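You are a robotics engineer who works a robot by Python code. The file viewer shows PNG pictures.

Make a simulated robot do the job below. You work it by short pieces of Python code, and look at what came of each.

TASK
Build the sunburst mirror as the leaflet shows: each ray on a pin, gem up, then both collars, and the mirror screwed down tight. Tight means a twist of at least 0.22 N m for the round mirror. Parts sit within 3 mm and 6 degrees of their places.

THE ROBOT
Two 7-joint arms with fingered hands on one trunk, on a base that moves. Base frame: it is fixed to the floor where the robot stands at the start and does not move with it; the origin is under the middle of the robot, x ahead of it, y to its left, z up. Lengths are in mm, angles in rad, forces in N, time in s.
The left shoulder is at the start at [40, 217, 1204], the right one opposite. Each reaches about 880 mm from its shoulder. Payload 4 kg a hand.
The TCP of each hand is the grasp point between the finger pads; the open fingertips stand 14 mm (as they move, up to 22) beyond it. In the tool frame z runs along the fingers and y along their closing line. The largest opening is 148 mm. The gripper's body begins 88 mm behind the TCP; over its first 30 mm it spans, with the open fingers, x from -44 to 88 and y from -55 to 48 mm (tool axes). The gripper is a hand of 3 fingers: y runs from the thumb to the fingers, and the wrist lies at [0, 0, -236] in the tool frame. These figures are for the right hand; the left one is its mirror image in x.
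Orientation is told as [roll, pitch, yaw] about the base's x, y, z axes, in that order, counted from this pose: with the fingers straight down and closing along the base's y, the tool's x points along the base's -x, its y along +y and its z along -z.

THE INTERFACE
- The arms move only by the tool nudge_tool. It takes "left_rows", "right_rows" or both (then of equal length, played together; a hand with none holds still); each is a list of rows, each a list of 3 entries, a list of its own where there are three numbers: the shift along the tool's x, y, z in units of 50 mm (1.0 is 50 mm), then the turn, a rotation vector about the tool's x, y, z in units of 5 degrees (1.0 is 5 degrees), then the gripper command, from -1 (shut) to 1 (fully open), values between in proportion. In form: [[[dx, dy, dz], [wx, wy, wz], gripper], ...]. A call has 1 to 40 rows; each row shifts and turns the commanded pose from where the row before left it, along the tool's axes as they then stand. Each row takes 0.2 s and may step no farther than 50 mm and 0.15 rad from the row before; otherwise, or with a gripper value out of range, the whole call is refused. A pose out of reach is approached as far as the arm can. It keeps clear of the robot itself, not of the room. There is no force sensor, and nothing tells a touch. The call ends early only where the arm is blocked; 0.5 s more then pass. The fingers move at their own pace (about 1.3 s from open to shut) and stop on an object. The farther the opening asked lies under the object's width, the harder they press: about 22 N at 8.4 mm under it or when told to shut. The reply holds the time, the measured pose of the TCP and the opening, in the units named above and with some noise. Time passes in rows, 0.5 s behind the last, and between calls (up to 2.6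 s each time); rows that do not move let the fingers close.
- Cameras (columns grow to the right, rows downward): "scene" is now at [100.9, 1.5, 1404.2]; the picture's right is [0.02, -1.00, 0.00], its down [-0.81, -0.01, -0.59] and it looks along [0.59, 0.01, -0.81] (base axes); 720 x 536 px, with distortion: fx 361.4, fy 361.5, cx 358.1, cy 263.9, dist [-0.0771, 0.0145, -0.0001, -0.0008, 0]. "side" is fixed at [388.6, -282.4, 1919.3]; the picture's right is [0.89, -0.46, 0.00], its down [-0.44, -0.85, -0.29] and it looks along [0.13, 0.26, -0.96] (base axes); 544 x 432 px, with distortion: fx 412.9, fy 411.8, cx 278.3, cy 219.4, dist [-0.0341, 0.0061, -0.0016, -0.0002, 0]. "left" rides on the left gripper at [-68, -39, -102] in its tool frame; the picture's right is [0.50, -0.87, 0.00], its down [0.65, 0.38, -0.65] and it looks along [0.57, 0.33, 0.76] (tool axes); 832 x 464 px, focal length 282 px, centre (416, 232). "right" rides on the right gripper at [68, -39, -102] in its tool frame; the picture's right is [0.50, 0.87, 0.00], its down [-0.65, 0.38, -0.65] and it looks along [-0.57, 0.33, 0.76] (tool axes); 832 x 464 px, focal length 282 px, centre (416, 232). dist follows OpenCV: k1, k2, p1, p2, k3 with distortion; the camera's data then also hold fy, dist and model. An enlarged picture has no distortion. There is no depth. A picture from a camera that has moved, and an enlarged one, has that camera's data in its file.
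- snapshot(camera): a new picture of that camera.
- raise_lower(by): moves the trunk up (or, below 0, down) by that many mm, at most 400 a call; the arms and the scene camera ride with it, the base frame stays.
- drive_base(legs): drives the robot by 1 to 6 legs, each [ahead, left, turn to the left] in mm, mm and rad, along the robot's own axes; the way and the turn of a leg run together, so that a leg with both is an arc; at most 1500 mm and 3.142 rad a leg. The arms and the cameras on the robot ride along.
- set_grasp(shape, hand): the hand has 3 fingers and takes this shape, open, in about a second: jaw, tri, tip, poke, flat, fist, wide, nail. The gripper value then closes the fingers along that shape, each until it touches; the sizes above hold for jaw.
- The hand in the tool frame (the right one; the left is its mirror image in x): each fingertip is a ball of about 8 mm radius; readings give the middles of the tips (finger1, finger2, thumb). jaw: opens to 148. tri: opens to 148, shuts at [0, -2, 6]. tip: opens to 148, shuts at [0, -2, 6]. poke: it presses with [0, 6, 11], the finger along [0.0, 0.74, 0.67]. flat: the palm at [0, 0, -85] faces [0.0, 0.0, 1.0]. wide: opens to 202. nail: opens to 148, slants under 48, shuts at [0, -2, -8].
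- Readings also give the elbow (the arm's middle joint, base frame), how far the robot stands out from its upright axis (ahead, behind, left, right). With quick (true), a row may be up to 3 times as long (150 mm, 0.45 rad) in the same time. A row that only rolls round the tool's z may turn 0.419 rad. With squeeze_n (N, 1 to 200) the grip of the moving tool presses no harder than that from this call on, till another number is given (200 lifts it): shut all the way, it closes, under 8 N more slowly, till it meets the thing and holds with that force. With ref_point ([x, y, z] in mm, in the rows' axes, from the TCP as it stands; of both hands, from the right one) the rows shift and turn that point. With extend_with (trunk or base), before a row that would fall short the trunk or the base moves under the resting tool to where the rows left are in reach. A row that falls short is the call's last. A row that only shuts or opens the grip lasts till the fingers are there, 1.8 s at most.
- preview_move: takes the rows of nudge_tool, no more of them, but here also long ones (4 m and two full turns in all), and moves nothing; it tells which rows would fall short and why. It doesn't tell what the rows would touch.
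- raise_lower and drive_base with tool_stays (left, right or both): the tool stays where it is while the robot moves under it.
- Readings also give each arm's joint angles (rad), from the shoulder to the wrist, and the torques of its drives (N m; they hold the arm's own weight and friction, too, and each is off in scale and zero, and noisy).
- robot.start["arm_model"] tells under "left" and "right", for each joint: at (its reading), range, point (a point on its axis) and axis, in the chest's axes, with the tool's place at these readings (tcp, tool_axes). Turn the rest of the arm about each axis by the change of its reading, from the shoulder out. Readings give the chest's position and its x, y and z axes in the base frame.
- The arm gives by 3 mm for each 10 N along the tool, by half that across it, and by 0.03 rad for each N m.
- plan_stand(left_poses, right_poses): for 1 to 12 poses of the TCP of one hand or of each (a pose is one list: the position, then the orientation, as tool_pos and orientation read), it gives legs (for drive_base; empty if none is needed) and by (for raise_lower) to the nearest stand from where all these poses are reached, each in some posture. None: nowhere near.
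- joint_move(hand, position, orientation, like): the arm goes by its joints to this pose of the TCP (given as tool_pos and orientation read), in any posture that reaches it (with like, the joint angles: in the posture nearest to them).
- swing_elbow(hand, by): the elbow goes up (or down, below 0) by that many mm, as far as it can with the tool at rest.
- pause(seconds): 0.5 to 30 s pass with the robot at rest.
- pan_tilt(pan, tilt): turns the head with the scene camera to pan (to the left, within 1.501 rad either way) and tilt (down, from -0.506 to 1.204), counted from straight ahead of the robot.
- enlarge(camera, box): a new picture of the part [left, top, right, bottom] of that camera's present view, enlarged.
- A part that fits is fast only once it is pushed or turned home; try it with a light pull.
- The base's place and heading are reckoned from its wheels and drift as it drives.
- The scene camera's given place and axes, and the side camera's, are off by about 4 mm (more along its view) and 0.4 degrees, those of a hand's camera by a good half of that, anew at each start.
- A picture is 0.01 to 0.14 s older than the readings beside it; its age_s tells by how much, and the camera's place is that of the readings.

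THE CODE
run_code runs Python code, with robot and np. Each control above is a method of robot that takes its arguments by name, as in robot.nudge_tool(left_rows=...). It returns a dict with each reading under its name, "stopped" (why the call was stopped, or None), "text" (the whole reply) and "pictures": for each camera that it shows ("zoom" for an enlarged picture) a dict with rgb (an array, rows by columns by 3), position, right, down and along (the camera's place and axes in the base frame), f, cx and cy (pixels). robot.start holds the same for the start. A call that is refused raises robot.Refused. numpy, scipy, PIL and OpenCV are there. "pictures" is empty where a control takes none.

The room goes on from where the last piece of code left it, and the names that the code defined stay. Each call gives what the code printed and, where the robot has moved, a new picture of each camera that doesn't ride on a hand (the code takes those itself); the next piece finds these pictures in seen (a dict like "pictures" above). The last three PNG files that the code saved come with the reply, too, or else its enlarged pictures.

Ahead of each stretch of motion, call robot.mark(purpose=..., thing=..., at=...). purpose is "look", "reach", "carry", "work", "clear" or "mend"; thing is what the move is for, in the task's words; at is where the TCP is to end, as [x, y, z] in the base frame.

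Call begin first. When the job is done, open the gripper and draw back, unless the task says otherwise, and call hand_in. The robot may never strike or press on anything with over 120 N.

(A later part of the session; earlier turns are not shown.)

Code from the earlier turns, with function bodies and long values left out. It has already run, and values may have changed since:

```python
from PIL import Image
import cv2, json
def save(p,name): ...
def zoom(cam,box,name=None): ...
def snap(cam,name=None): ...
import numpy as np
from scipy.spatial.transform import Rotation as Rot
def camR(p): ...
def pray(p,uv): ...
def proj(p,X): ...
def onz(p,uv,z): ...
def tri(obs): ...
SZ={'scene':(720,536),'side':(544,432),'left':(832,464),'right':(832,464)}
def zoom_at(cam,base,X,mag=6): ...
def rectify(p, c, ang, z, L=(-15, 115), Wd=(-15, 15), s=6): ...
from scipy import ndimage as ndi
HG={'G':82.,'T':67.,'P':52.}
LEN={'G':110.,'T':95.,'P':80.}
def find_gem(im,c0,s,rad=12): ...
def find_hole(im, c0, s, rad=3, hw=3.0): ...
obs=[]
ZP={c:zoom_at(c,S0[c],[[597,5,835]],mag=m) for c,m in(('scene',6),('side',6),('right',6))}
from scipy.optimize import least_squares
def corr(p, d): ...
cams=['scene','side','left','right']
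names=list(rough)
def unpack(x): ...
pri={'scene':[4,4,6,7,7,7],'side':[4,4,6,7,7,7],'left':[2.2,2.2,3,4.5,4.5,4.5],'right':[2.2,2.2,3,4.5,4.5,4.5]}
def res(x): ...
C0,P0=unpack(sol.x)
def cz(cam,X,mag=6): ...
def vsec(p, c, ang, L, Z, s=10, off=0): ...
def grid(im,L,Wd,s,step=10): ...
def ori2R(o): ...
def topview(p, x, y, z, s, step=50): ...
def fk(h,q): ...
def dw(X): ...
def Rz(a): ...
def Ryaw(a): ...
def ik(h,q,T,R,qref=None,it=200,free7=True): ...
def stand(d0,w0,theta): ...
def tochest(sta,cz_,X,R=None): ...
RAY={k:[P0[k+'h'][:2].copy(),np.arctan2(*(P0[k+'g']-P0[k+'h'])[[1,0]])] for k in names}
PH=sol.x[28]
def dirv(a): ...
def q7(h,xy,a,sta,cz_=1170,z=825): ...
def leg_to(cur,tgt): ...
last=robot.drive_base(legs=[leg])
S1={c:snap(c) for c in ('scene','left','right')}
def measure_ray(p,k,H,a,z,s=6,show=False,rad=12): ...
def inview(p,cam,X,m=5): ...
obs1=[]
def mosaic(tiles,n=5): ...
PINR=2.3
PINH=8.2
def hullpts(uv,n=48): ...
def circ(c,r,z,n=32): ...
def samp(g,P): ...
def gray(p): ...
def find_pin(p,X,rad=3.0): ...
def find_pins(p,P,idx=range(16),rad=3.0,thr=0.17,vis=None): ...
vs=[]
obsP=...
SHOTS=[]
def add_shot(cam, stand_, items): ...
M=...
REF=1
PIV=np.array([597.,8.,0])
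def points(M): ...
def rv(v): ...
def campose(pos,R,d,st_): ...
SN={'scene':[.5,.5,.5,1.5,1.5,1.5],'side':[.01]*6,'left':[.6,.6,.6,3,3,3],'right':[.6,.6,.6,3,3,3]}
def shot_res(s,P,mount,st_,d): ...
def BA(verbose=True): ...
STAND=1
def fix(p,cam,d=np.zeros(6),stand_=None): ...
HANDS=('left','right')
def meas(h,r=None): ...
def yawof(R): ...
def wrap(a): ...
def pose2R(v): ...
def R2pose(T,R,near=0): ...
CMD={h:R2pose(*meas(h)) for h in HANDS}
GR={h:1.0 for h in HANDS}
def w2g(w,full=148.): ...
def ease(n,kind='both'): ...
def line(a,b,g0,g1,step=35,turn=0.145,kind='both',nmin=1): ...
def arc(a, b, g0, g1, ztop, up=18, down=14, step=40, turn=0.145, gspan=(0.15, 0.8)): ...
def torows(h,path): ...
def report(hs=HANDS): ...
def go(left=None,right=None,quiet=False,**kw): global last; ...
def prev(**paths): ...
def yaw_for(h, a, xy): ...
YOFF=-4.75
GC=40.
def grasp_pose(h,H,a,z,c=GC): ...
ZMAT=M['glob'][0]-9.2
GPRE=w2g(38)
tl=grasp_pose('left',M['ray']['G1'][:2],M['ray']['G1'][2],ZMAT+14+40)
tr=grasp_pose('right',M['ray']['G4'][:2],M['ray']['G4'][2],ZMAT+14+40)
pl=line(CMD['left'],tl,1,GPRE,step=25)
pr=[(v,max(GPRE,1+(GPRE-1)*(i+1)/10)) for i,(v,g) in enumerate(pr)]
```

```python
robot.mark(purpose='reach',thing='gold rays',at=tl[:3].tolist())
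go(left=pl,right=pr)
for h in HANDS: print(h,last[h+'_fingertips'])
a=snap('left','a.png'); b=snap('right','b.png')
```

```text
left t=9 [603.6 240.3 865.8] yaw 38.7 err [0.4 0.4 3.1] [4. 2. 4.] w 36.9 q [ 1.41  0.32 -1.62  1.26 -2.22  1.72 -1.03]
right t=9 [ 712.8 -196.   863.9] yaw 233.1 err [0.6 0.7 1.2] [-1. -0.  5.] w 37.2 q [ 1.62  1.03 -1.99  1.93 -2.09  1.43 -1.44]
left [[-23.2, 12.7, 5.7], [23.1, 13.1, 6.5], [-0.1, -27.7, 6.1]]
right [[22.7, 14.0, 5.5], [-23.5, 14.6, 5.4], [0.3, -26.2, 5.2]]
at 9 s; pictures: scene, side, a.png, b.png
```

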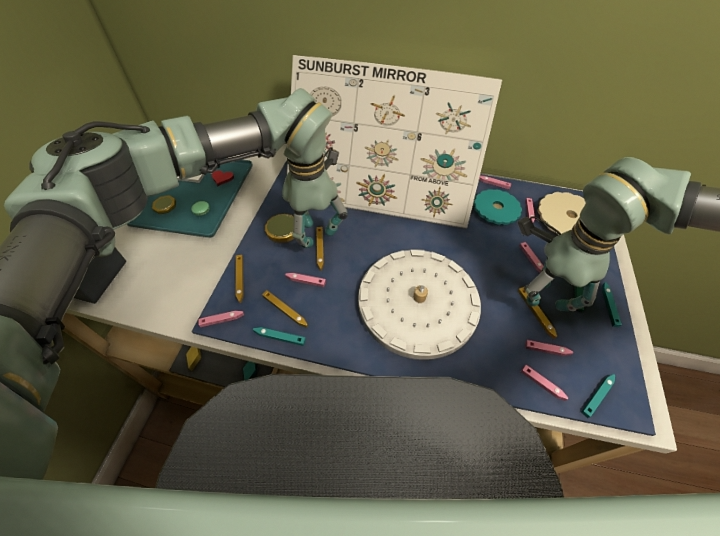

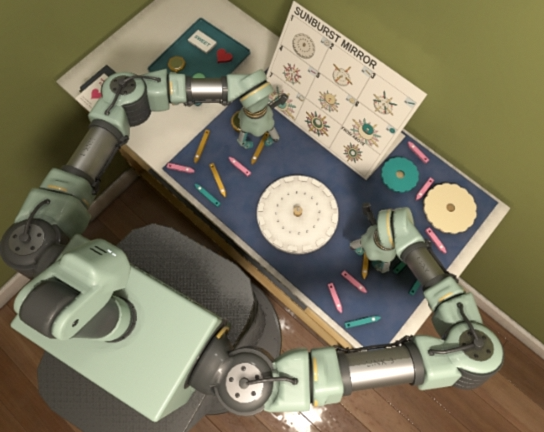

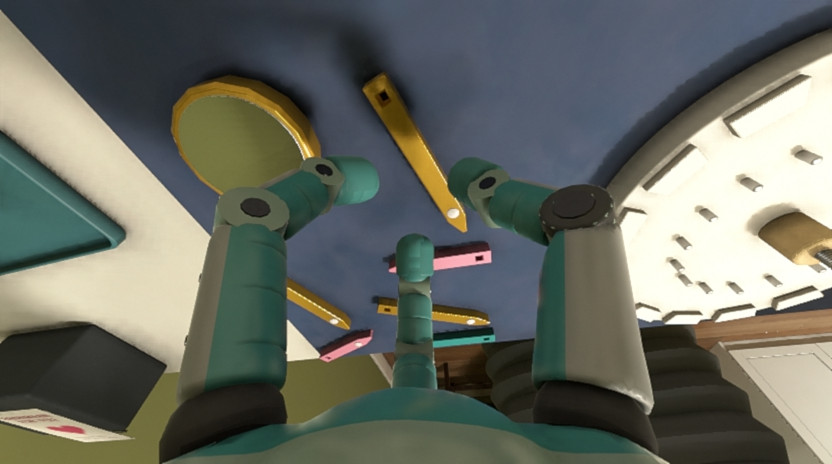

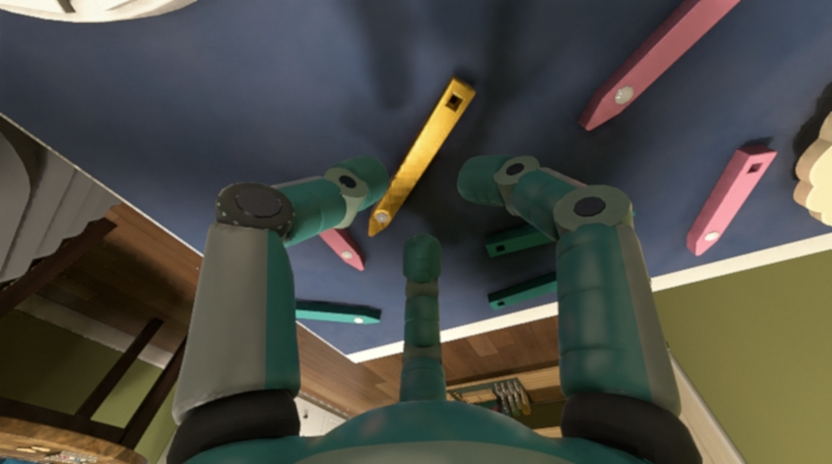

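```python
print(robot.snapshot(camera='left')['text'])
ONMAT=set(names); PLACED={}; FREEPINS=set(range(16))
def survey(cam,rays=None,pins=True,rad=6,tiles=None,maxd=420):
    base=snap(cam); bf=fix(base,cam); items=[]; P=points(M)
    for k in (rays if rays is not None else list(ONMAT)+list(PLACED.values())):
        X=np.array([P[k+'h'],P[k+'g']]); dist=np.linalg.norm(X.mean(0)-bf['position'])
        if not inview(bf,cam,X) or (cam in HANDS and (dist>maxd or (bf['position'][2]-X[0,2])/dist<0.42)): continue
        uv=proj(bf,X); W_,H_=SZ[cam]; k_=bf['f']/((X-bf['position'])@bf['along']).min()
        mag=float(np.clip(min(W_/(abs(uv[0,0]-uv[1,0])+36*k_),H_/(abs(uv[0,1]-uv[1,1])+36*k_)),1.2,6))
        p=zoom_at(cam,bf,X,mag)
        o,v=measure_ray(fix(p,cam),k,M['ray'][k][:2],M['ray'][k][2],X[0,2],rad=rad)
        items+=[(p,n,u) for n,u in o.items()]
        if tiles is not None and o: cv2.putText(v,k+cam,(2,12),0,0.4,(255,255,0),1); tiles.append(v)
    if pins:
        idx=[i for i in FREEPINS if inview(bf,cam,P['pin%d'%i],12)]
        if idx:
            X=np.array([P['pin%d'%i] for i in idx]); uv=proj(bf,X); W_,H_=SZ[cam]
            lo=np.maximum(uv.min(0)-25,0);hi=np.minimum(uv.max(0)+25,[W_,H_])
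            p=zoom(cam,[int(lo[0]),int(lo[1]),int(hi[0]),int(hi[1])]); v=p['rgb'].copy()
            o=find_pins(fix(p,cam),P,idx,vis=v,rad=4); items+=[(p,n,u) for n,u in o.items()]; survey.pinvis=v
    return add_shot(cam,0 if cam=='side' else STAND,items)
tiles=[]
sl=survey('left',tiles=tiles); Image.fromarray(survey.pinvis).save('b.png'); sr=survey('right',tiles=tiles); ss=survey('scene')
Image.fromarray(mosaic(tiles,4)).save('a.png')
P=BA()
for s in SHOTS[-3:]: print(s['cam'],len(s['names']),s['d'])
zoom('scene',[275,185,365,260],'c.png')
```

```text
taken
rms 0.31 max 1.9
scene [ 0.07  2.88  3.25  5.3   1.13 -4.87] +- [0.97 1.25 1.46 1.04 1.66 2.04]
side [ 2.41 -2.02  0.6   2.76 -1.06  3.33] +- [1.43 1.85 1.68 1.51 1.31 2.32]
left [ 2.1   1.21 -1.74 -0.56 -2.03  2.95] +- [0.66 1.36 1.53 1.87 2.31 2.23]
right [-2.15 -0.14  1.64 -1.45 -0.82 -3.58] +- [0.53 1.16 1.33 1.8  2.2  2.26]
stand {0: array([  4.76,  -7.35, -12.23]), 1: array([0., 0., 0.])} glob [817.81   0.87 602.47  -1.08  -0.06 836.29 863.35] -3.33 +- [1.7  0.07 0.6  0.48 0.   1.7  1.71]
left 15 [-0.04  0.26 -0.18  0.2  -0.38  1.06]
right 5 [-0.1   0.07 -0.17  0.42 -0.68 -0.11]
scene 38 [ 0.09 -0.03 -0.08 -0.11  0.32  0.27]
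at 9 s; pictures: b.png, a.png, c.png
```

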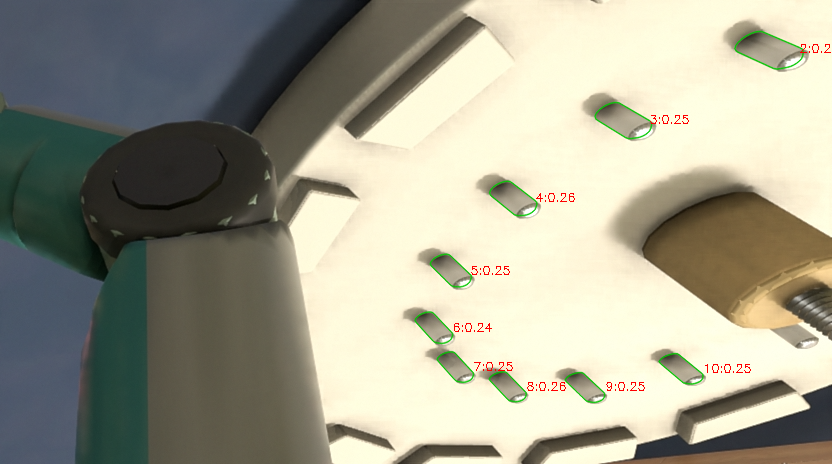

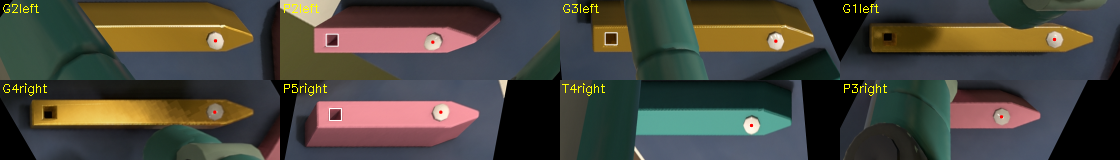

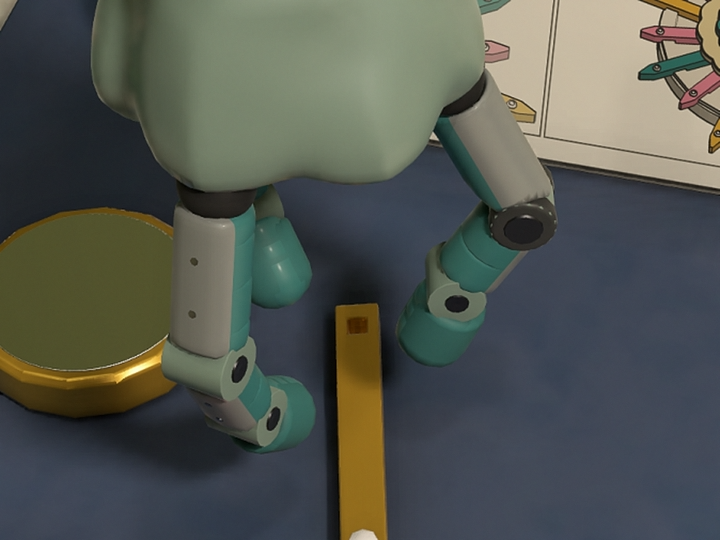

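```python
def find_hole(im,c0,s,rad=2.5,hw=2.95):
    g=cv2.GaussianBlur(np.log(im.astype(np.float32).sum(2)/3+10),(0,0),0.12*s)
    t=np.linspace(-2.2,2.2,9); one=np.ones(9)
    Pq=np.vstack([np.c_[t,hw*one],np.c_[t,-hw*one],np.c_[hw*one,t],np.c_[-hw*one,t]])*s
    N=np.repeat([[0,1],[0,-1],[1,0],[-1,0]],9,axis=0)*s*0.45
    c=np.array(c0,float)
    for r,n in ((rad*s,21),(rad*s/8,11)):
        a=np.linspace(-r,r,n); D=np.stack(np.meshgrid(a,a),-1).reshape(-1,1,2)+c
        d=samp(g,Pq+D+N)-samp(g,Pq+D-N); d=np.where(d>0,d,-0.3*d)
        v=np.sqrt(d+0.01).mean(1)-0.1; c=D[v.argmax(),0]
    return c[0],c[1],float(v.max())*1.6
ims=[]
for cam,k in (('left','G1'),('right','G4')):
    bf=fix(snap(cam),cam); p=fix(zoom_at(cam,bf,[P[k+'h'],P[k+'g']],2.3),cam)
    im,back=rectify(p,P[k+'h'],M['ray'][k][2],P[k+'h'][2],L=(-15,105),Wd=(-12,12),s=10)
    h=find_hole(im,(150,120),10); print(h); im=grid(im,(-15,105),(-12,12),10,5); cv2.rectangle(im,(int(h[0]-29),int(h[1]-29)),(int(h[0]+30),int(h[1]+30)),(255,255,255),1); ims.append(im)
Image.fromarray(np.vstack(ims)).save('a.png')
bf=fix(snap('left'),'left'); p=fix(zoom_at('left',bf,[P['pin2'],P['pin3']],6),'left'); ims=[]
for i in (2,3):
    X=P['pin%d'%i]; d=X-p['position']; ims.append(vsec(p,X,np.arctan2(d[1],d[0])-np.pi/2,(-8,8),(822,842),s=25))
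X=PC=M['glob'][2:4]; a=M['glob'][4]+3.5*np.pi/8; c=PC+110*np.cos(np.pi/16-0.06)*dirv(a)
p=fix(zoom_at('left',bf,[np.r_[c,828]],5),'left'); ims.append(vsec(p,c,a+np.pi/2,(-20,20),(822,842),s=25))
Image.fromarray(np.hstack(ims)).save('b.png')
```

```text
(np.float64(146.25), np.float64(118.125), 1.0095323562622072)
(np.float64(150.0), np.float64(118.125), 1.4967357635498049)
at 9 s; pictures: a.png, b.png
```

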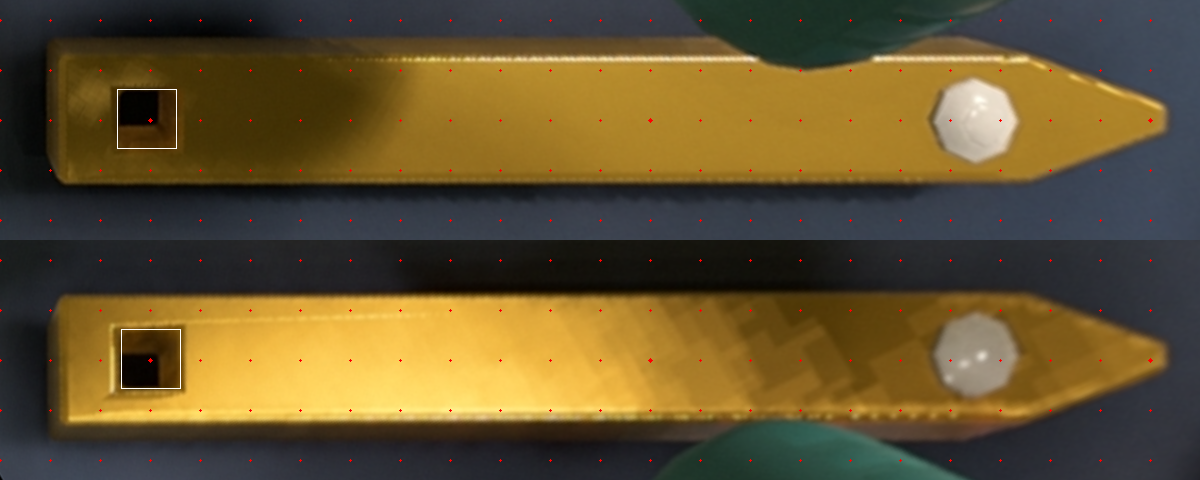

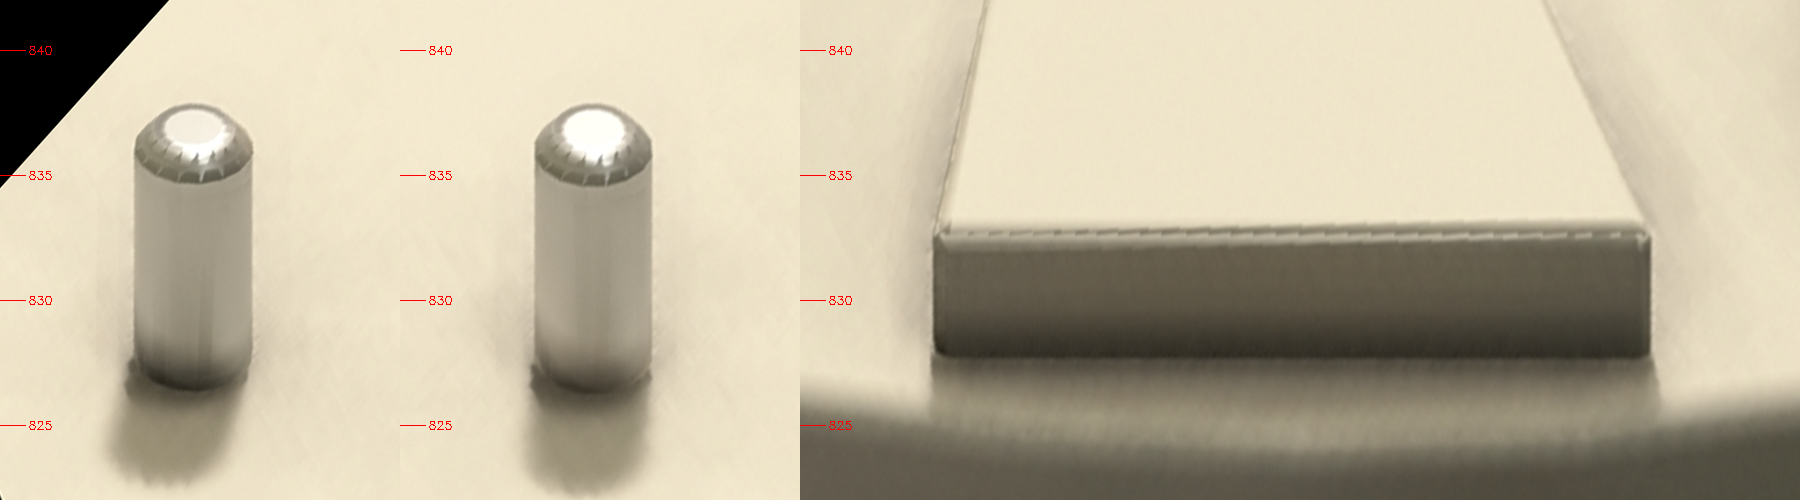

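```python
PINR=2.38;PINH=8.6
def find_pin(p,X,rad=3.0):
    pts=np.vstack([circ(X,PINR,X[2]-PINH),circ(X,PINR,X[2]-0.5),circ(X,PINR-0.8,X[2]+0.4)])
    P,N=hullpts(proj(p,pts)); k=p['f']/((X-p['position'])@p['along'])
    Hh,Ww=p['rgb'].shape[:2]
    if P.min()<1.0*k or P[:,0].max()>Ww-1.0*k or P[:,1].max()>Hh-1.0*k: return None
    g=gray(p); e=max(1.0,0.25*k); c=np.zeros(2)
    for r,n in ((rad*k,25),(rad*k/10,11)):
        a=np.linspace(-r,r,n); D=np.stack(np.meshgrid(a,a),-1).reshape(-1,1,2)+c
        v=np.clip(samp(g,P+D+e*N)-samp(g,P+D-e*N),-0.1,0.3).mean(1); c=D[v.argmax(),0]
    return proj(p,X)[0]+c,float(v.max()),P+c
del SHOTS[-3:]
tiles=[]
sl=survey('left',tiles=tiles); sr=survey('right',tiles=tiles); ss=survey('scene')
P=BA()
for s in SHOTS[-3:]: print(s['cam'],len(s['names']),s['d'])
ims=[]
for cam,k,s_ in (('right','P5',sr),('left','P1',sl),('left','G3',sl)):
    bf=fix(snap(cam),cam,s_['d']); X=(P[k+'h']+P[k+'g'])/2; a=M['ray'][k][2]
    if k=='P1': X=P[k+'h']
    if k=='G3': X=P[k+'g']
    p=fix(zoom_at(cam,bf,[X],6),cam,s_['d'])
    sg=np.sign((p['position']-X)[:2]@dirv(a+np.pi/2))
    ims.append(vsec(p,X,a,(-10,10),(803,825),s=20,off=6.4*sg))
Image.fromarray(np.hstack(ims)).save('a.png')
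```

```text
rms 0.29 max 2.1
scene [ 0.42  2.77  3.05  5.41  0.69 -4.84] +- [0.95 1.23 1.45 1.03 1.66 2.03]
side [ 2.17 -1.31  0.52  3.42 -0.83  3.19] +- [1.36 1.82 1.67 1.49 1.28 2.31]
left [ 1.88  1.03 -1.75 -1.35 -1.55  2.93] +- [0.65 1.35 1.52 1.85 2.3  2.23]
right [-2.2  -0.03  1.54 -1.52 -0.68 -3.48] +- [0.49 1.16 1.32 1.79 2.14 2.25]
stand {0: array([  4.8 ,  -7.28, -12.2 ]), 1: array([0., 0., 0.])} glob [818.     0.88 602.45  -1.08  -0.06 836.6  863.66] -3.33 +- [1.7  0.07 0.56 0.48 0.   1.7  1.71]
left 16 [-0.04  0.12  0.07 -0.66 -0.23  0.83]
right 6 [-0.1   0.07 -0.17  0.58 -0.46  0.11]
scene 40 [ 0.19 -0.07 -0.13 -0.12  0.21  0.3 ]
at 9 s; pictures: a.png
```

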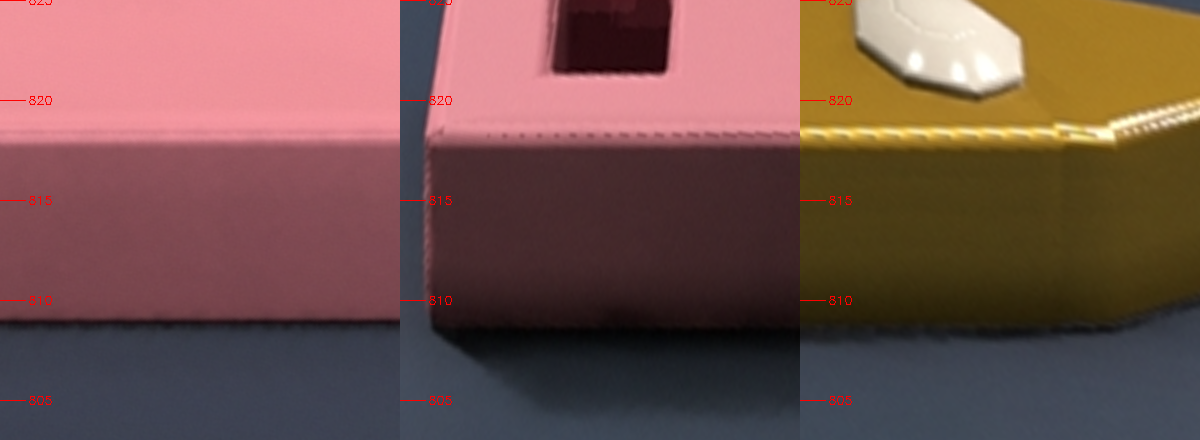

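```python
def sphere(c,r,n=300):
    i=np.arange(n)+.5; ph=np.arccos(1-2*i/n); t=np.pi*(1+5**.5)*i
    return np.array(c)+r*np.c_[np.cos(t)*np.sin(ph),np.sin(t)*np.sin(ph),np.cos(ph)]
def tipsW(h):
    T,R=meas(h); return T+np.array(last[h+'_fingertips'])@R.T
ims=[]
for h,cam,s_ in (('left','left',sl),('right','right',sr),('left','scene',ss),('right','scene',ss)):
    X=tipsW(h); bf=fix(snap(cam),cam); p=fix(zoom_at(cam,bf,X,3.2 if cam!='scene' else 6),cam); v=p['rgb'].copy()
    for x in X:
        Pq,_=hullpts(proj(p,sphere(x,8))); cv2.polylines(v,[np.round(Pq*16).astype(np.int32)],True,(255,0,0),1,cv2.LINE_AA,4)
    ims.append(v)
Image.fromarray(np.hstack(ims[:2])).save('a.png');Image.fromarray(np.hstack(ims[2:])).save('b.png')
```

```text
at 9 s; pictures: a.png, b.png
```

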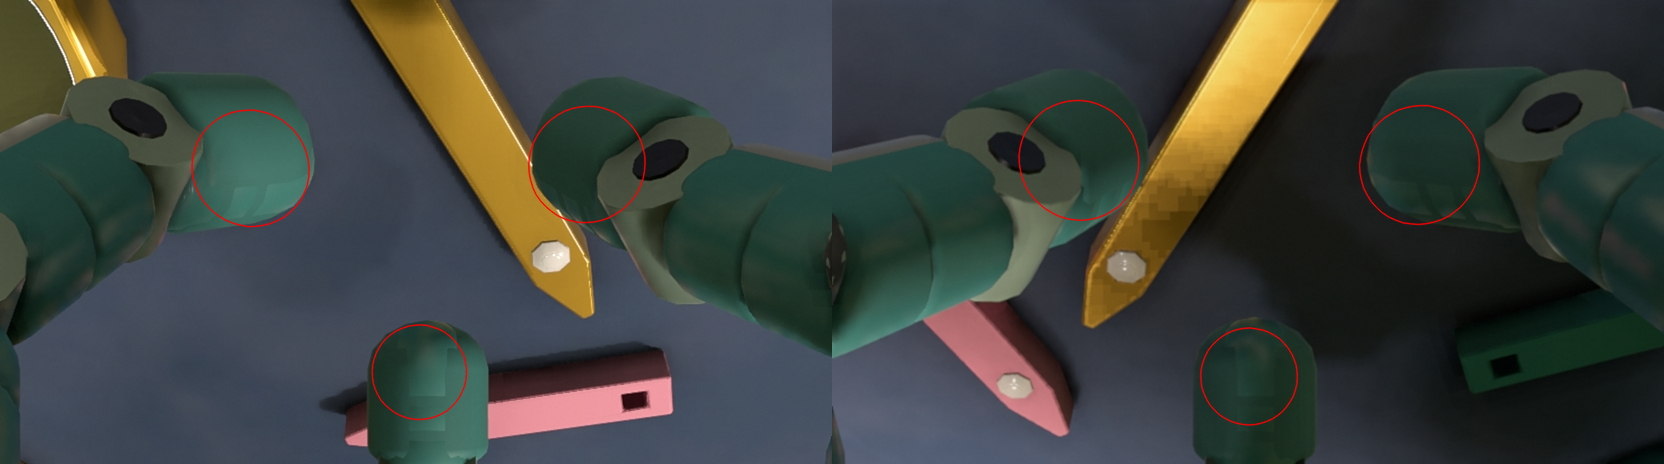

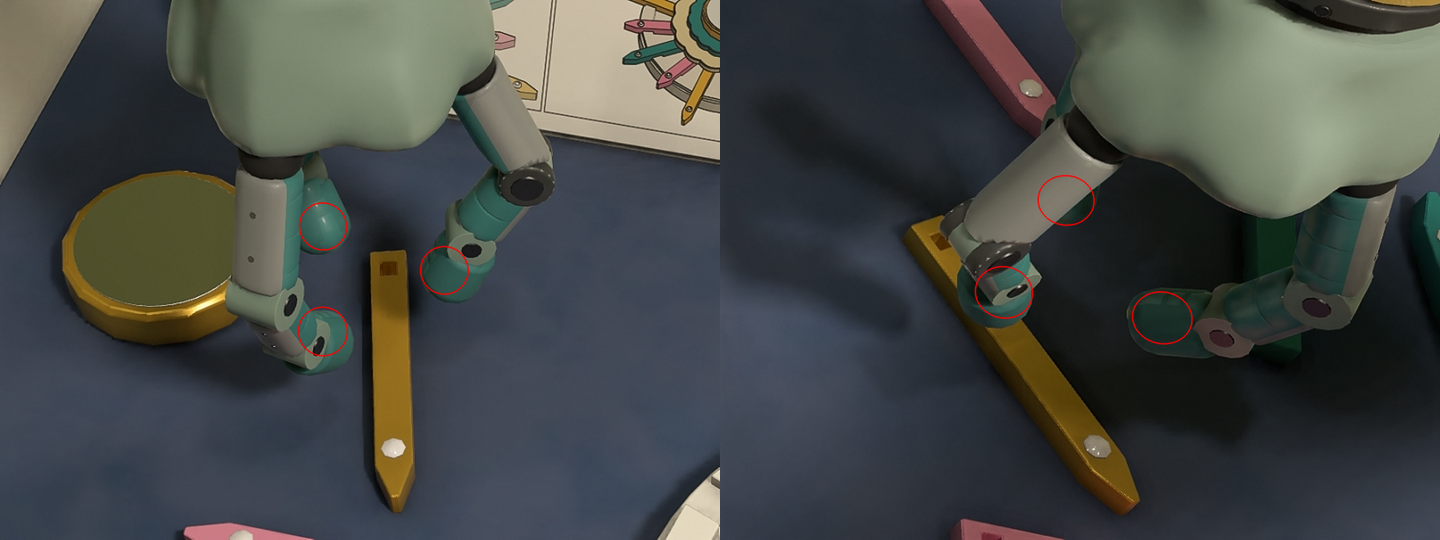

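```python
MNT={}
for h in HANDS:
    p=robot.start['pictures'][h]; T=np.array(robot.start[h+'_tool_pos']); R=ori2R(robot.start[h+'_orientation'])
    print(R.T@(p['position']-T),(camR(p)@R).round(4))
off={'right':np.array([68.,-39.26,-102]),'left':np.array([-68.,-39.26,-102])}
for h,sg in (('right',1),('left',-1)):
    e=np.array([sg*np.cos(np.pi/6),-0.5,0]); t=np.arctan2(0.6535,0.757)
    al=-e*np.sin(t)+np.array([0,0,np.cos(t)]); dn=-e*np.cos(t)-np.array([0,0,np.sin(t)]); MNT[h]=(off[h],np.array([np.cross(dn,al),dn,al]))
    print(MNT[h][1].round(4))
def tcp_from(h,p):
    R=camR(p).T@MNT[h][1]; return np.array(p['position'])-R@MNT[h][0],R
for h in HANDS:
    for i in range(2): print(h,R2pose(*tcp_from(h,snap(h)),near=CMD[h][3]).round(3)*[1,1,1,1000,1000,1000])
    print('   last',R2pose(*meas(h),near=CMD[h][3])*[1,1,1,1000,1000,1000],'cmd',CMD[h]*[1,1,1,1000,1000,1000])
```

```text
[ -68.44  -39.93 -100.17] [[ 0.5  -0.87  0.  ]
 [ 0.66  0.38 -0.65]
 [ 0.57  0.33  0.76]]
[  67.27  -40.26 -102.78] [[ 0.5   0.87  0.  ]
 [-0.65  0.38 -0.65]
 [-0.57  0.32  0.76]]
[[ 0.5   0.87  0.  ]
 [-0.66  0.38 -0.65]
 [-0.57  0.33  0.76]]
[[ 0.5  -0.87 -0.  ]
 [ 0.66  0.38 -0.65]
 [ 0.57  0.33  0.76]]
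left [604.91 239.69 864.34 676.     2.     5.  ]
left [604.91 239.69 864.34 676.     2.     5.  ]
   last [603.6  240.3  865.8  676.     1.87   4.06] cmd [603.19 239.91 862.66 672.05   0.     0.  ]
right [ 713.74 -196.01  863.6  4070.      1.      5.  ]
right [ 713.74 -196.01  863.6  4070.      1.      5.  ]
   last [ 712.8  -196.    863.9  4069.18   -0.      5.  ] cmd [ 712.19 -196.66  862.66 4069.7     0.      0.  ]
at 9 s; pictures: none, as the robot has not moved
```

```python
def true_pose(h): return R2pose(*tcp_from(h,snap(h)),near=CMD[h][3])
def bias(h): return true_pose(h)-CMD[h]
ZMAT=M['glob'][0]-9.8
t=grasp_pose('left',M['ray']['G1'][:2],M['ray']['G1'][2],ZMAT+14.7); b=bias('left'); print(t,b*[1,1,1,1e3,1e3,1e3])
robot.mark(purpose='reach',thing='gold ray',at=t[:3].tolist())
go(left=line(CMD['left'],t-b,GPRE,GPRE,step=12),squeeze_n=8)
print(true_pose('left')-t,last['left_fingertips'])
zoom('left',[270,70,560,270],'a.png'); _=zoom('scene',[275,205,365,275],'b.png')
```

```text
[604.53 238.57 822.9    0.67   0.     0.  ] [ 1.72 -0.23  1.68  3.75  1.88  4.71]
left t=10 [603.  239.4 824.2] yaw 38.2 err [0.2 0.6 3. ] [-2.  5. -1.] w 37.3 q [ 1.33  0.3  -1.6   1.22 -2.26  1.66 -1.03]
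[-0.42  0.55  0.66 -0.01  0.   -0.  ] [[-23.2, 12.7, 5.7], [23.1, 13.1, 6.5], [-0.1, -27.7, 6.1]]
at 11 s; pictures: scene, side, a.png, b.png
```

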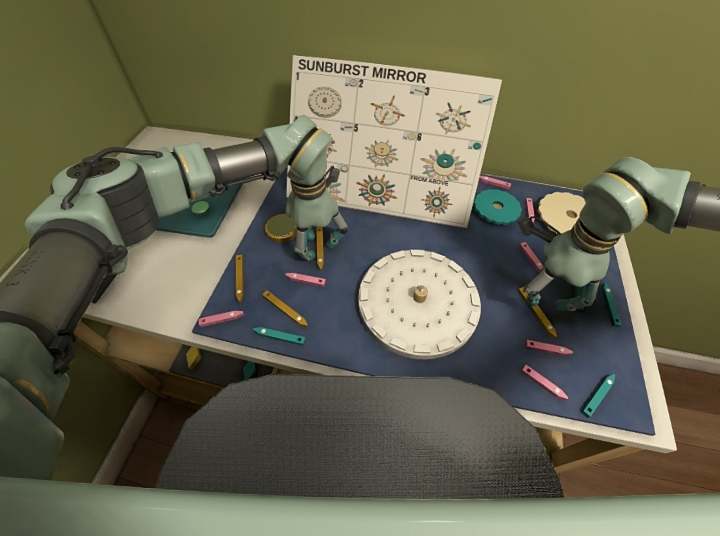

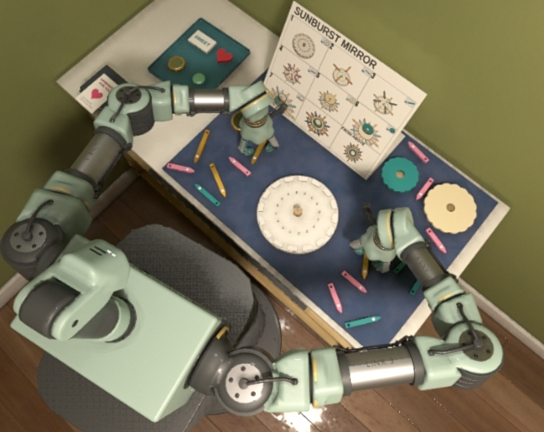

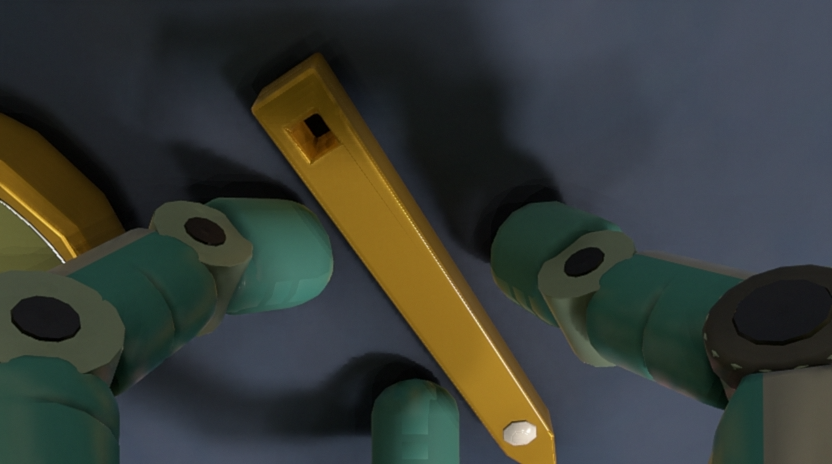

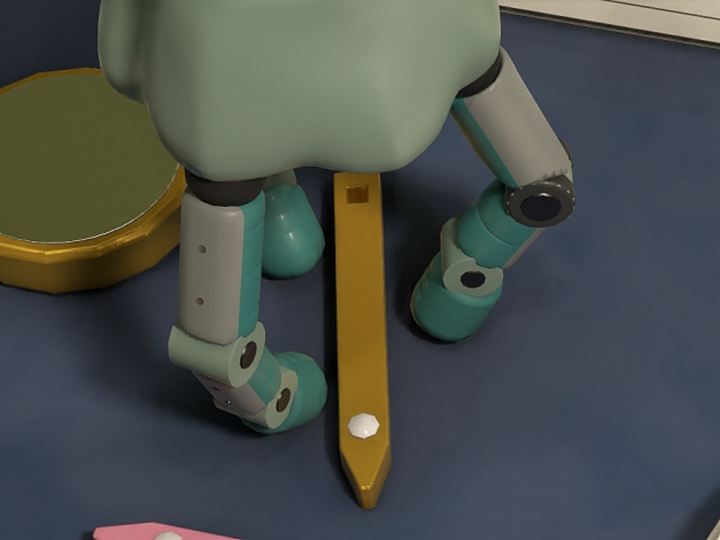

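```python
go(left=[(CMD['left'].copy(),-1)],squeeze_n=8)
print((true_pose('left')-t)*[1,1,1,1e3,1e3,1e3],last['left_fingertips'])
zoom('left',[270,70,560,270],'a.png'); _=zoom('scene',[275,205,365,275],'b.png')
```

```text
left t=11 [604.1 238.  824.2] yaw 38.1 err [ 1.3 -0.8  3. ] [-3.  3. -2.] w 19.0 q [ 1.33  0.3  -1.6   1.22 -2.26  1.66 -1.03]
[-0.53  0.41  2.13 -6.91  1.31 -7.16] [[-16.0, 9.1, 6.2], [16.8, 10.1, 6.1], [-0.1, -17.1, 6.3]]
at 11 s; pictures: scene, side, a.png, b.png
```

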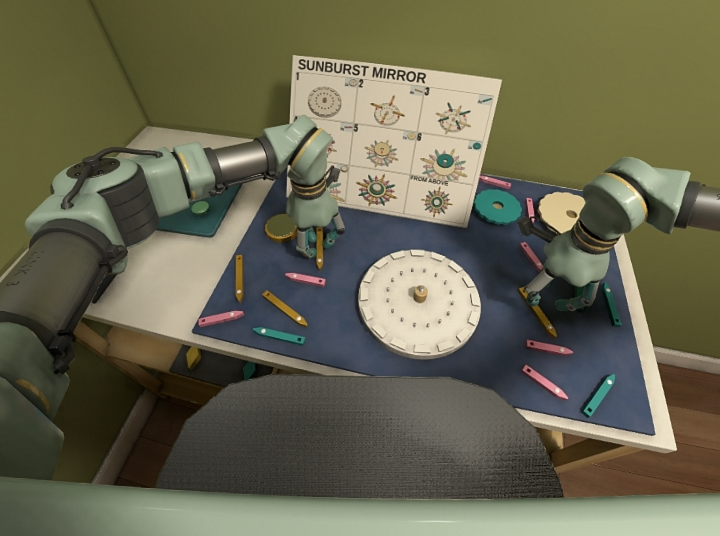

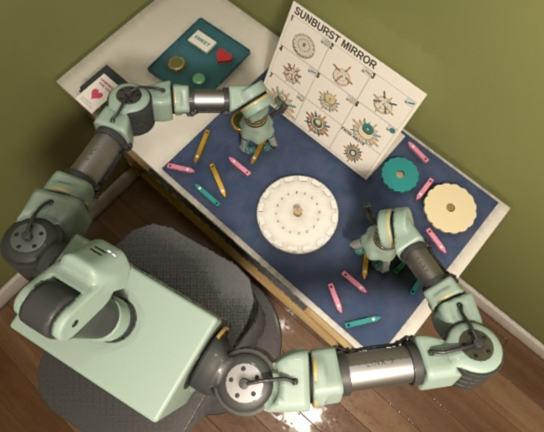

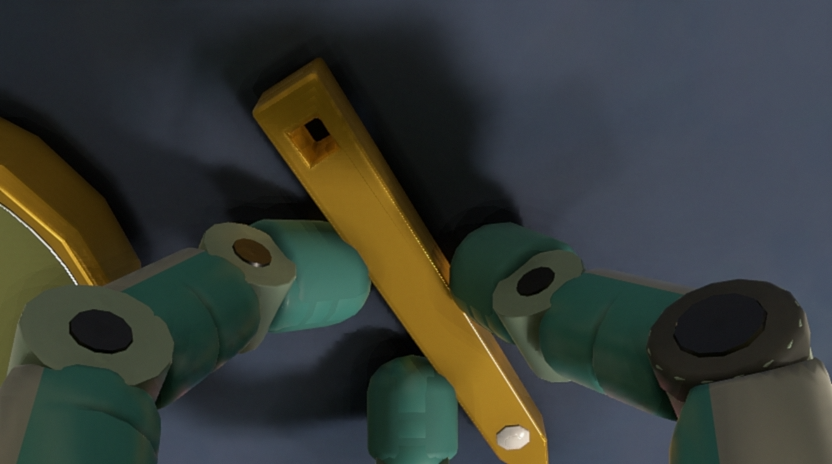

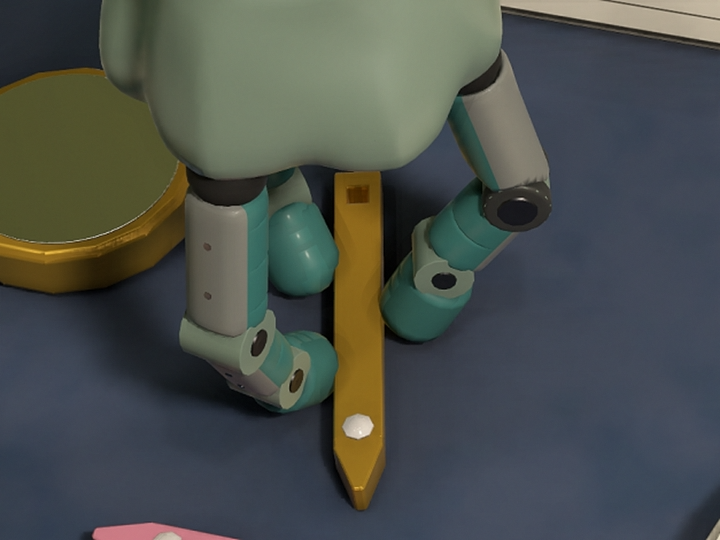

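```python
def localize(s):
    P=points(M)
    r=least_squares(lambda d:shot_res(s,P,M['mount'][s['cam']],M['stand'][s['stand']],d),np.zeros(6),loss='cauchy',f_scale=2.0)
    s['d']=r.x; s['res']=np.abs(r.fun[:-6]).reshape(-1,2).max(1); return r.x
def toolcam(h,p):
    # the picture's camera placed in the tool frame (calibrated mount)
    pos,R=campose(MNT[h][0],MNT[h][1],M['mount'][h],np.zeros(3)); q=dict(p); q['position']=pos; q['right'],q['down'],q['along']=R; return q
def upcam(h,p):
    # same, in a frame with z up: (x, y, z) = (-tool x, tool y, -tool z), which is the base frame at yaw 0
    q=toolcam(h,p); F=np.array([-1.,1,-1])
    for k in ('position','right','down','along'): q[k]=q[k]*F
    return q
def upT(h,p,d):
    # pose (T,Q) of that z-up hand frame in the map
    w=fix(p,h,d); u=upcam(h,p); Q=camR(w).T@camR(u); return w['position']-Q@u['position'],Q
HELD={}
def inhand(h,k,prior,sig=(2,2,.5,.05,.006),vis=None):
    # prior: hole x,y,z (top face), heading, pitch in the z-up hand frame
    L=HG[k[0]]
    def pts(v):
        e=np.array([np.cos(v[3])*np.cos(v[4]),np.sin(v[3])*np.cos(v[4]),np.sin(v[4])]); return np.array([v[:3],v[:3]+L*e+[0,0,M['glob'][1]]])
    base=upcam(h,snap(h)); X=pts(prior); uv=proj(base,X); c=uv.mean(0)
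    hh=max(abs(uv[0,1]-uv[1,1])+80,(abs(uv[0,0]-uv[1,0])+90)*464/832); ww=hh*832/464
    c[1]-=8; l=max(0,c[0]-ww/2);t=max(0,c[1]-hh/2)
    p=upcam(h,zoom(h,[int(l),int(t),int(l+ww),int(t+hh)])); s=8
    im,back=rectify(p,prior[:2],prior[3],prior[2],L=(-15,105),Wd=(-14,14),s=s)
    g=find_gem(im,((15+L)*s,14*s),s,4); ho=find_hole(im,(15*s,14*s) if g is None else (g[0]-L*s,14*s),s,rad=3.5)
    O=[proj(p,back(ho[0],ho[1]))[0]]
    okg=g is not None and g[2]>38
    if okg: O.append(proj(p,back(g[0],g[1]))[0])
    O=np.array(O); kk=p['f']/110
    r=least_squares(lambda v:np.r_[((proj(p,pts(v))[:len(O)]-O)/kk/0.15).ravel(),(v-prior)/sig],prior)
    cv2.rectangle(im,(int(ho[0]-3*s),int(ho[1]-3*s)),(int(ho[0]+3*s),int(ho[1]+3*s)),(255,255,255),1)
    if g: cv2.circle(im,(int(g[0]),int(g[1])),3,(255,0,0),-1)
    inhand.vis=im
    print('inhand',k,r.x[:3].round(2),'hd %.2f pitch %.2f'%(np.degrees(wrap(r.x[3]-(0 if h=='right' else np.pi))),np.degrees(r.x[4])),'hole %.2f'%ho[2],'gem',None if g is None else (round(g[2]),round((g[0]-ho[0])/s-L,2)))
    return r.x
def grab_measure(h,k,c=GC):
    ONMAT.discard(k)
    s=survey(h,pins=True); d=localize(s) if s else np.zeros(6)
    T,Q=upT(h,snap(h),d); z=M['glob'][0]-T[2]; sg=1 if h=='right' else -1
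    hd=0 if h=='right' else np.pi; e=Q.T@np.r_[Q[:2,:2]@dirv(hd),0]
    print('n',len(s['names']) if s else 0,'d',d,'tcp z over mat %.2f'%(T[2]-ZMAT))
    v=inhand(h,k,np.array([-sg*c,-3.8,z-Q[2,0]*(-sg*c),hd,e[2]]),sig=(3,3,.5,.05,.004))
    HELD[h]=(k,v); return v
v=grab_measure('left','G1'); Image.fromarray(inhand.vis).save('a.png')
def slot(i):
    a=M['glob'][4]+i*np.pi/8; return M['glob'][2:4]+60*dirv(a),a
def zplate(): return M['glob'][5]-PINH
def place_pose(h,i,zb):
    k,v=HELD[h]; xy,a=slot(i); y,q7_,e=yaw_for(h,a-wrap(v[3]-(0 if h=='right' else np.pi)),xy+40*dirv(a))
    if abs(q7_)>2.9 or e>.5: print('WARN q7',np.degrees(q7_),e)
    return np.r_[np.r_[xy,zb+9.8]-Rz(y)@v[:3],y,0,0]
def hubgap(h,path):
    k,v=HELD[h]; m=1e9
    for pz,g in path:
        pts=np.array([v[:3]+s*np.r_[dirv(v[3]),0] for s in np.arange(-9,LEN[k[0]]-8,8.)]+[[x,y,-4] for x,y in ((17,10),(-17,10),(0,-19))])
        W=pz[:3]+pts@Rz(pz[3]).T
        m=min(m,np.linalg.norm(W[:,:2]-M['glob'][2:4],axis=1).min())
    return m
def carry_path(h,i,hover=12.):
    t=place_pose(h,i,zplate()+hover)-bias(h); zt=t[2]+10
    p=arc(CMD[h],t,-1,-1,zt)
    if hubgap(h,p)<38: p=arc(CMD[h],t,-1,-1,t[2]+40,up=25)
    return p,t
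p,t=carry_path('left',5); print(t,len(p),hubgap('left',p)); print(np.array([v for v,g in p]))
```

```text
n 9 d [ 0.02 -1.19  0.29 -0.14  1.4  -0.15] tcp z over mat 15.85
inhand G1 [39.56 -4.41 -6.26] hd -0.64 pitch 0.34 hole 0.96 gem (48, np.float64(1.4))
[572.31  94.13 852.26  -1.22  -0.     0.  ] 19 51.21998098181464
[[602.81 238.8  824.82   0.67  -0.    -0.  ]
 [602.81 238.8  831.12   0.67  -0.    -0.  ]
 [602.81 238.8  839.22   0.67  -0.    -0.  ]
 [602.08 235.35 841.97   0.62  -0.    -0.  ]
 [600.63 228.46 847.45   0.53  -0.    -0.  ]
 [598.45 218.13 855.67   0.4   -0.    -0.  ]
 [596.27 207.8  862.26   0.26  -0.    -0.  ]
 [594.09 197.46 862.26   0.13  -0.    -0.  ]
 [591.91 187.13 862.26  -0.01  -0.    -0.  ]
 [589.73 176.8  862.26  -0.14  -0.    -0.  ]
 [587.56 166.46 862.26  -0.28  -0.    -0.  ]
 [585.38 156.13 862.26  -0.41  -0.    -0.  ]
 [583.2  145.8  862.26  -0.55  -0.    -0.  ]
 [581.02 135.47 862.26  -0.68  -0.     0.  ]
 [578.84 125.13 860.83  -0.82  -0.     0.  ]
 [576.66 114.8  857.97  -0.95  -0.     0.  ]
 [574.48 104.47 855.11  -1.09  -0.     0.  ]
 [573.03  97.58 853.21  -1.18  -0.     0.  ]
 [572.31  94.13 852.26  -1.22  -0.     0.  ]]
at 11 s; pictures: a.png
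```

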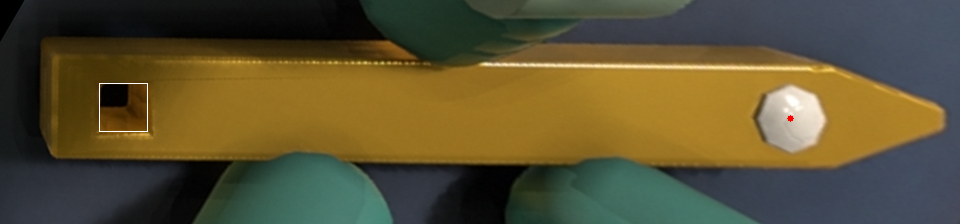

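```python
DIM=dict(hw=6.45,x0=-9.0,b=0.5,th=10.0,tap=6.0,tip=20.1,thw=1.55)
def rayverts(k,D=None):
    D=D or DIM; L=HG[k[0]]; V=[]
    for z,i in ((0.2,D['b']),(0.2-D['b'],0),(0.2-D['th']+D['b'],0),(0.2-D['th'],D['b'])):
        for sg in (1,-1):
            V+=[[D['x0']+i,sg*(D['hw']-max(i,.35)),z],[D['x0']+max(i,.35),sg*(D['hw']-i),z],[L+D['tap'],sg*(D['hw']-i),z],[L+D['tip']-i,sg*(D['thw']-i*.7),z]]
    return np.array(V)
def rayR(v): return Rz(v[3])@rv(np.array([0,-v[4],0.]))@rv(np.array([v[5] if len(v)>5 else 0,0,0.]))
def chroma(p):
    if '_c' not in p:
        f=cv2.GaussianBlur(p['rgb'].astype(np.float32),(0,0),0.8)+6; s=f.sum(2)
        p['_c']=[f[...,0]/s,f[...,1]/s,f[...,2]/s,0.06*np.log(s)]
    return p['_c']
def sil_obs(p,k,v,rng=1.5,mask=None,step=2.0):
    V=rayverts(k); R=rayR(v); uv=proj(p,v[:3]+V@R.T); hi=cv2.convexHull(uv.astype(np.float32),returnPoints=False).ravel()
    A=[];B=[];Tt=[];N=[]
    for a,b in zip(hi,np.roll(hi,-1)):
        Ln=np.linalg.norm(V[a]-V[b]); d=uv[b]-uv[a]
        if Ln<2 or np.linalg.norm(d)<5: continue
        n=np.array([d[1],-d[0]])/np.linalg.norm(d); n*=np.sign(n@(uv[a]-uv.mean(0)))
        m=max(1,int(Ln/(step if Ln>25 else step/2)))
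        for t in (np.arange(m)+1)/(m+1): A.append(a);B.append(b);Tt.append(t);N.append(n)
    A,B,Tt,N=np.array(A),np.array(B),np.array(Tt)[:,None],np.array(N)
    X=v[:3]+(V[A]*(1-Tt)+V[B]*Tt)@R.T; U=proj(p,X); kk=p['f']/((X-p['position'])@p['along'])
    ss=np.linspace(-rng,rng,41); Q=U[:,None]+ss[None,:,None]*kk[:,None,None]*N[:,None]; e=np.maximum(0.8,0.15*kk)[:,None,None]*N[:,None]
    G=np.sqrt(sum((samp(c,Q+e)-samp(c,Q-e))**2 for c in chroma(p)))
    j=G.argmax(1); W=np.clip(G-0.75*G.max(1,keepdims=True),0,None)*(np.abs(np.arange(41)-j[:,None])<=max(2,int(8/rng))); sh=(W*ss).sum(1)/np.maximum(W.sum(1),1e-9)
    Hh,Ww=p['rgb'].shape[:2]
    ok=(G.max(1)>0.022)&(j>0)&(j<40)&(U.min(1)>4)&(U[:,0]<Ww-4)&(U[:,1]<Hh-4)
    if mask is not None: ok&=mask(U)
    return dict(p=p,A=A[ok],B=B[ok],T=Tt[ok],N=N[ok],U=(U+sh[:,None]*kk[:,None]*N)[ok],k=kk[ok])
def sil_res(o,k,v,D=None):
    V=rayverts(k,D); X=v[:3]+(V[o['A']]*(1-o['T'])+V[o['B']]*o['T'])@rayR(v).T
    return np.sum((proj(o['p'],X)-o['U'])*o['N'],1)/o['k']
def fingermask(p,r=19.,T=np.zeros(3),Q=np.eye(3)):
    m=np.zeros(p['rgb'].shape[:2],np.uint8)
    for a in (np.pi/6,5*np.pi/6,-np.pi/2):
        e=np.r_[dirv(a),0]
        for c1,c2 in ((e*(r+1.5)+[0,0,-6],e*(r+36)+[0,0,28]),(e*(r+36)+[0,0,28],e*42+[0,0,85])):
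            X=np.vstack([sphere(c1,11.5,60),sphere(c2,13,60)])@Q.T+T
            X=X[(X-p['position'])@p['along']>5]
            if len(X)>3: cv2.fillConvexPoly(m,cv2.convexHull(np.clip(proj(p,X),-5000,5000).astype(np.int32)),1)
    return lambda U: samp(m.astype(np.float32),U)<0.1
def handpic(h,X,m=45):
    uv=proj(upcam(h,snap(h)),X); lo=uv.min(0)-m;hi=uv.max(0)+m; c=(lo+hi)/2
    hh=max(hi[1]-lo[1],(hi[0]-lo[0])*464/832); ww=hh*832/464; l=max(0,c[0]-ww/2);t=max(0,c[1]-hh/2)
    return zoom(h,[int(l),int(t),int(min(832,l+ww)),int(min(464,t+hh))])
def inhand(h,k,prior,sig=(2,2,.5,.05,.006,.02),fitdim=False):
    L=HG[k[0]]; prior=np.r_[prior,0][:6]; sig=np.r_[sig,.02][:6]; v=prior.copy(); s=8
    gem=lambda v: v[:3]+rayR(v)@[L,0,M['glob'][1]]
    p=upcam(h,handpic(h,v[:3]+rayverts(k)@rayR(v).T,14)); mk=fingermask(p)
    im,back=rectify(p,v[:2],v[3],v[2],L=(-15,105),Wd=(-14,14),s=s)
    g=find_gem(im,((15+L)*s,14*s),s,4); ho=find_hole(im,(15*s,14*s),s,rad=3.5)
    Oh=proj(p,back(ho[0],ho[1]))[0]; Og=proj(p,back(g[0],g[1]))[0] if g is not None and g[2]>38 else None; kk=p['f']/110
    def fr(v):
        r=[(proj(p,v[:3])[0]-Oh)/kk/(0.3 if k[0]=='G' else 0.15),(v-prior)/sig]
        if Og is not None: r.append((proj(p,gem(v))[0]-Og)/kk/0.2)
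        return np.concatenate(r)
    v=least_squares(fr,v).x
    for rng in (1.6,0.9):
        o=sil_obs(p,k,v,rng,mk)
        v=least_squares(lambda v:np.r_[fr(v),sil_res(o,k,v)/0.3],v,loss='cauchy',f_scale=1.2).x
    if fitdim:
        ks=['hw','x0','tip']
        r=least_squares(lambda x:np.r_[fr(x[:6]),sil_res(o,k,x[:6],{**DIM,**dict(zip(ks,x[6:]))})/0.3],np.r_[v,[DIM[n] for n in ks]],loss='cauchy',f_scale=1.2); print(r.x)
    vis=p['rgb'].copy(); rs=sil_res(o,k,v)
    for u,r_ in zip(o['U'],rs): cv2.circle(vis,(int(round(u[0])),int(round(u[1]))),1,(0,255,0) if abs(r_)<.3 else (255,0,0),-1)
    sq=proj(p,v[:3]+np.array([[3,3,0],[3,-3,0],[-3,-3,0],[-3,3,0]])@rayR(v).T); cv2.polylines(vis,[np.round(sq*16).astype(np.int32)],True,(255,255,255),1,cv2.LINE_AA,4)
    inhand.vis=vis; inhand.q=(len(rs),np.median(np.abs(rs)))
    print(' inhand',k,v[:3].round(2),'hd %.2f pitch %.2f roll %.1f'%(np.degrees(wrap(v[3]-(0 if h=='right' else np.pi))),np.degrees(v[4]),np.degrees(v[5])),'n %d med %.2f'%inhand.q,'hole off',((proj(p,v[:3])[0]-Oh)/kk).round(2),'gem off',None if Og is None else ((proj(p,gem(v))[0]-Og)/kk).round(2))
    return v
v0=HELD['left'][1].copy(); v0[4]=0
v=inhand('left','G1',v0,sig=(3,3,1,.05,.02,.03),fitdim=True); Image.fromarray(inhand.vis).save('a.png')
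v=inhand('left','G1',v0,sig=(3,3,3,.05,.05,.05))
```

```text
[39.9  -4.91 -4.71  3.12 -0.01 -0.01  6.65 -9.07 20.52]
 inhand G1 [40.23 -5.5  -2.52] hd -1.22 pitch -1.37 roll 0.5 n 123 med 0.05 hole off [0.03 0.32] gem off [0.05 0.32]
 inhand G1 [40.26 -5.61 -2.2 ] hd -1.28 pitch -1.55 roll 0.4 n 123 med 0.05 hole off [0.07 0.37] gem off [0.06 0.33]
at 11 s; pictures: a.png
```

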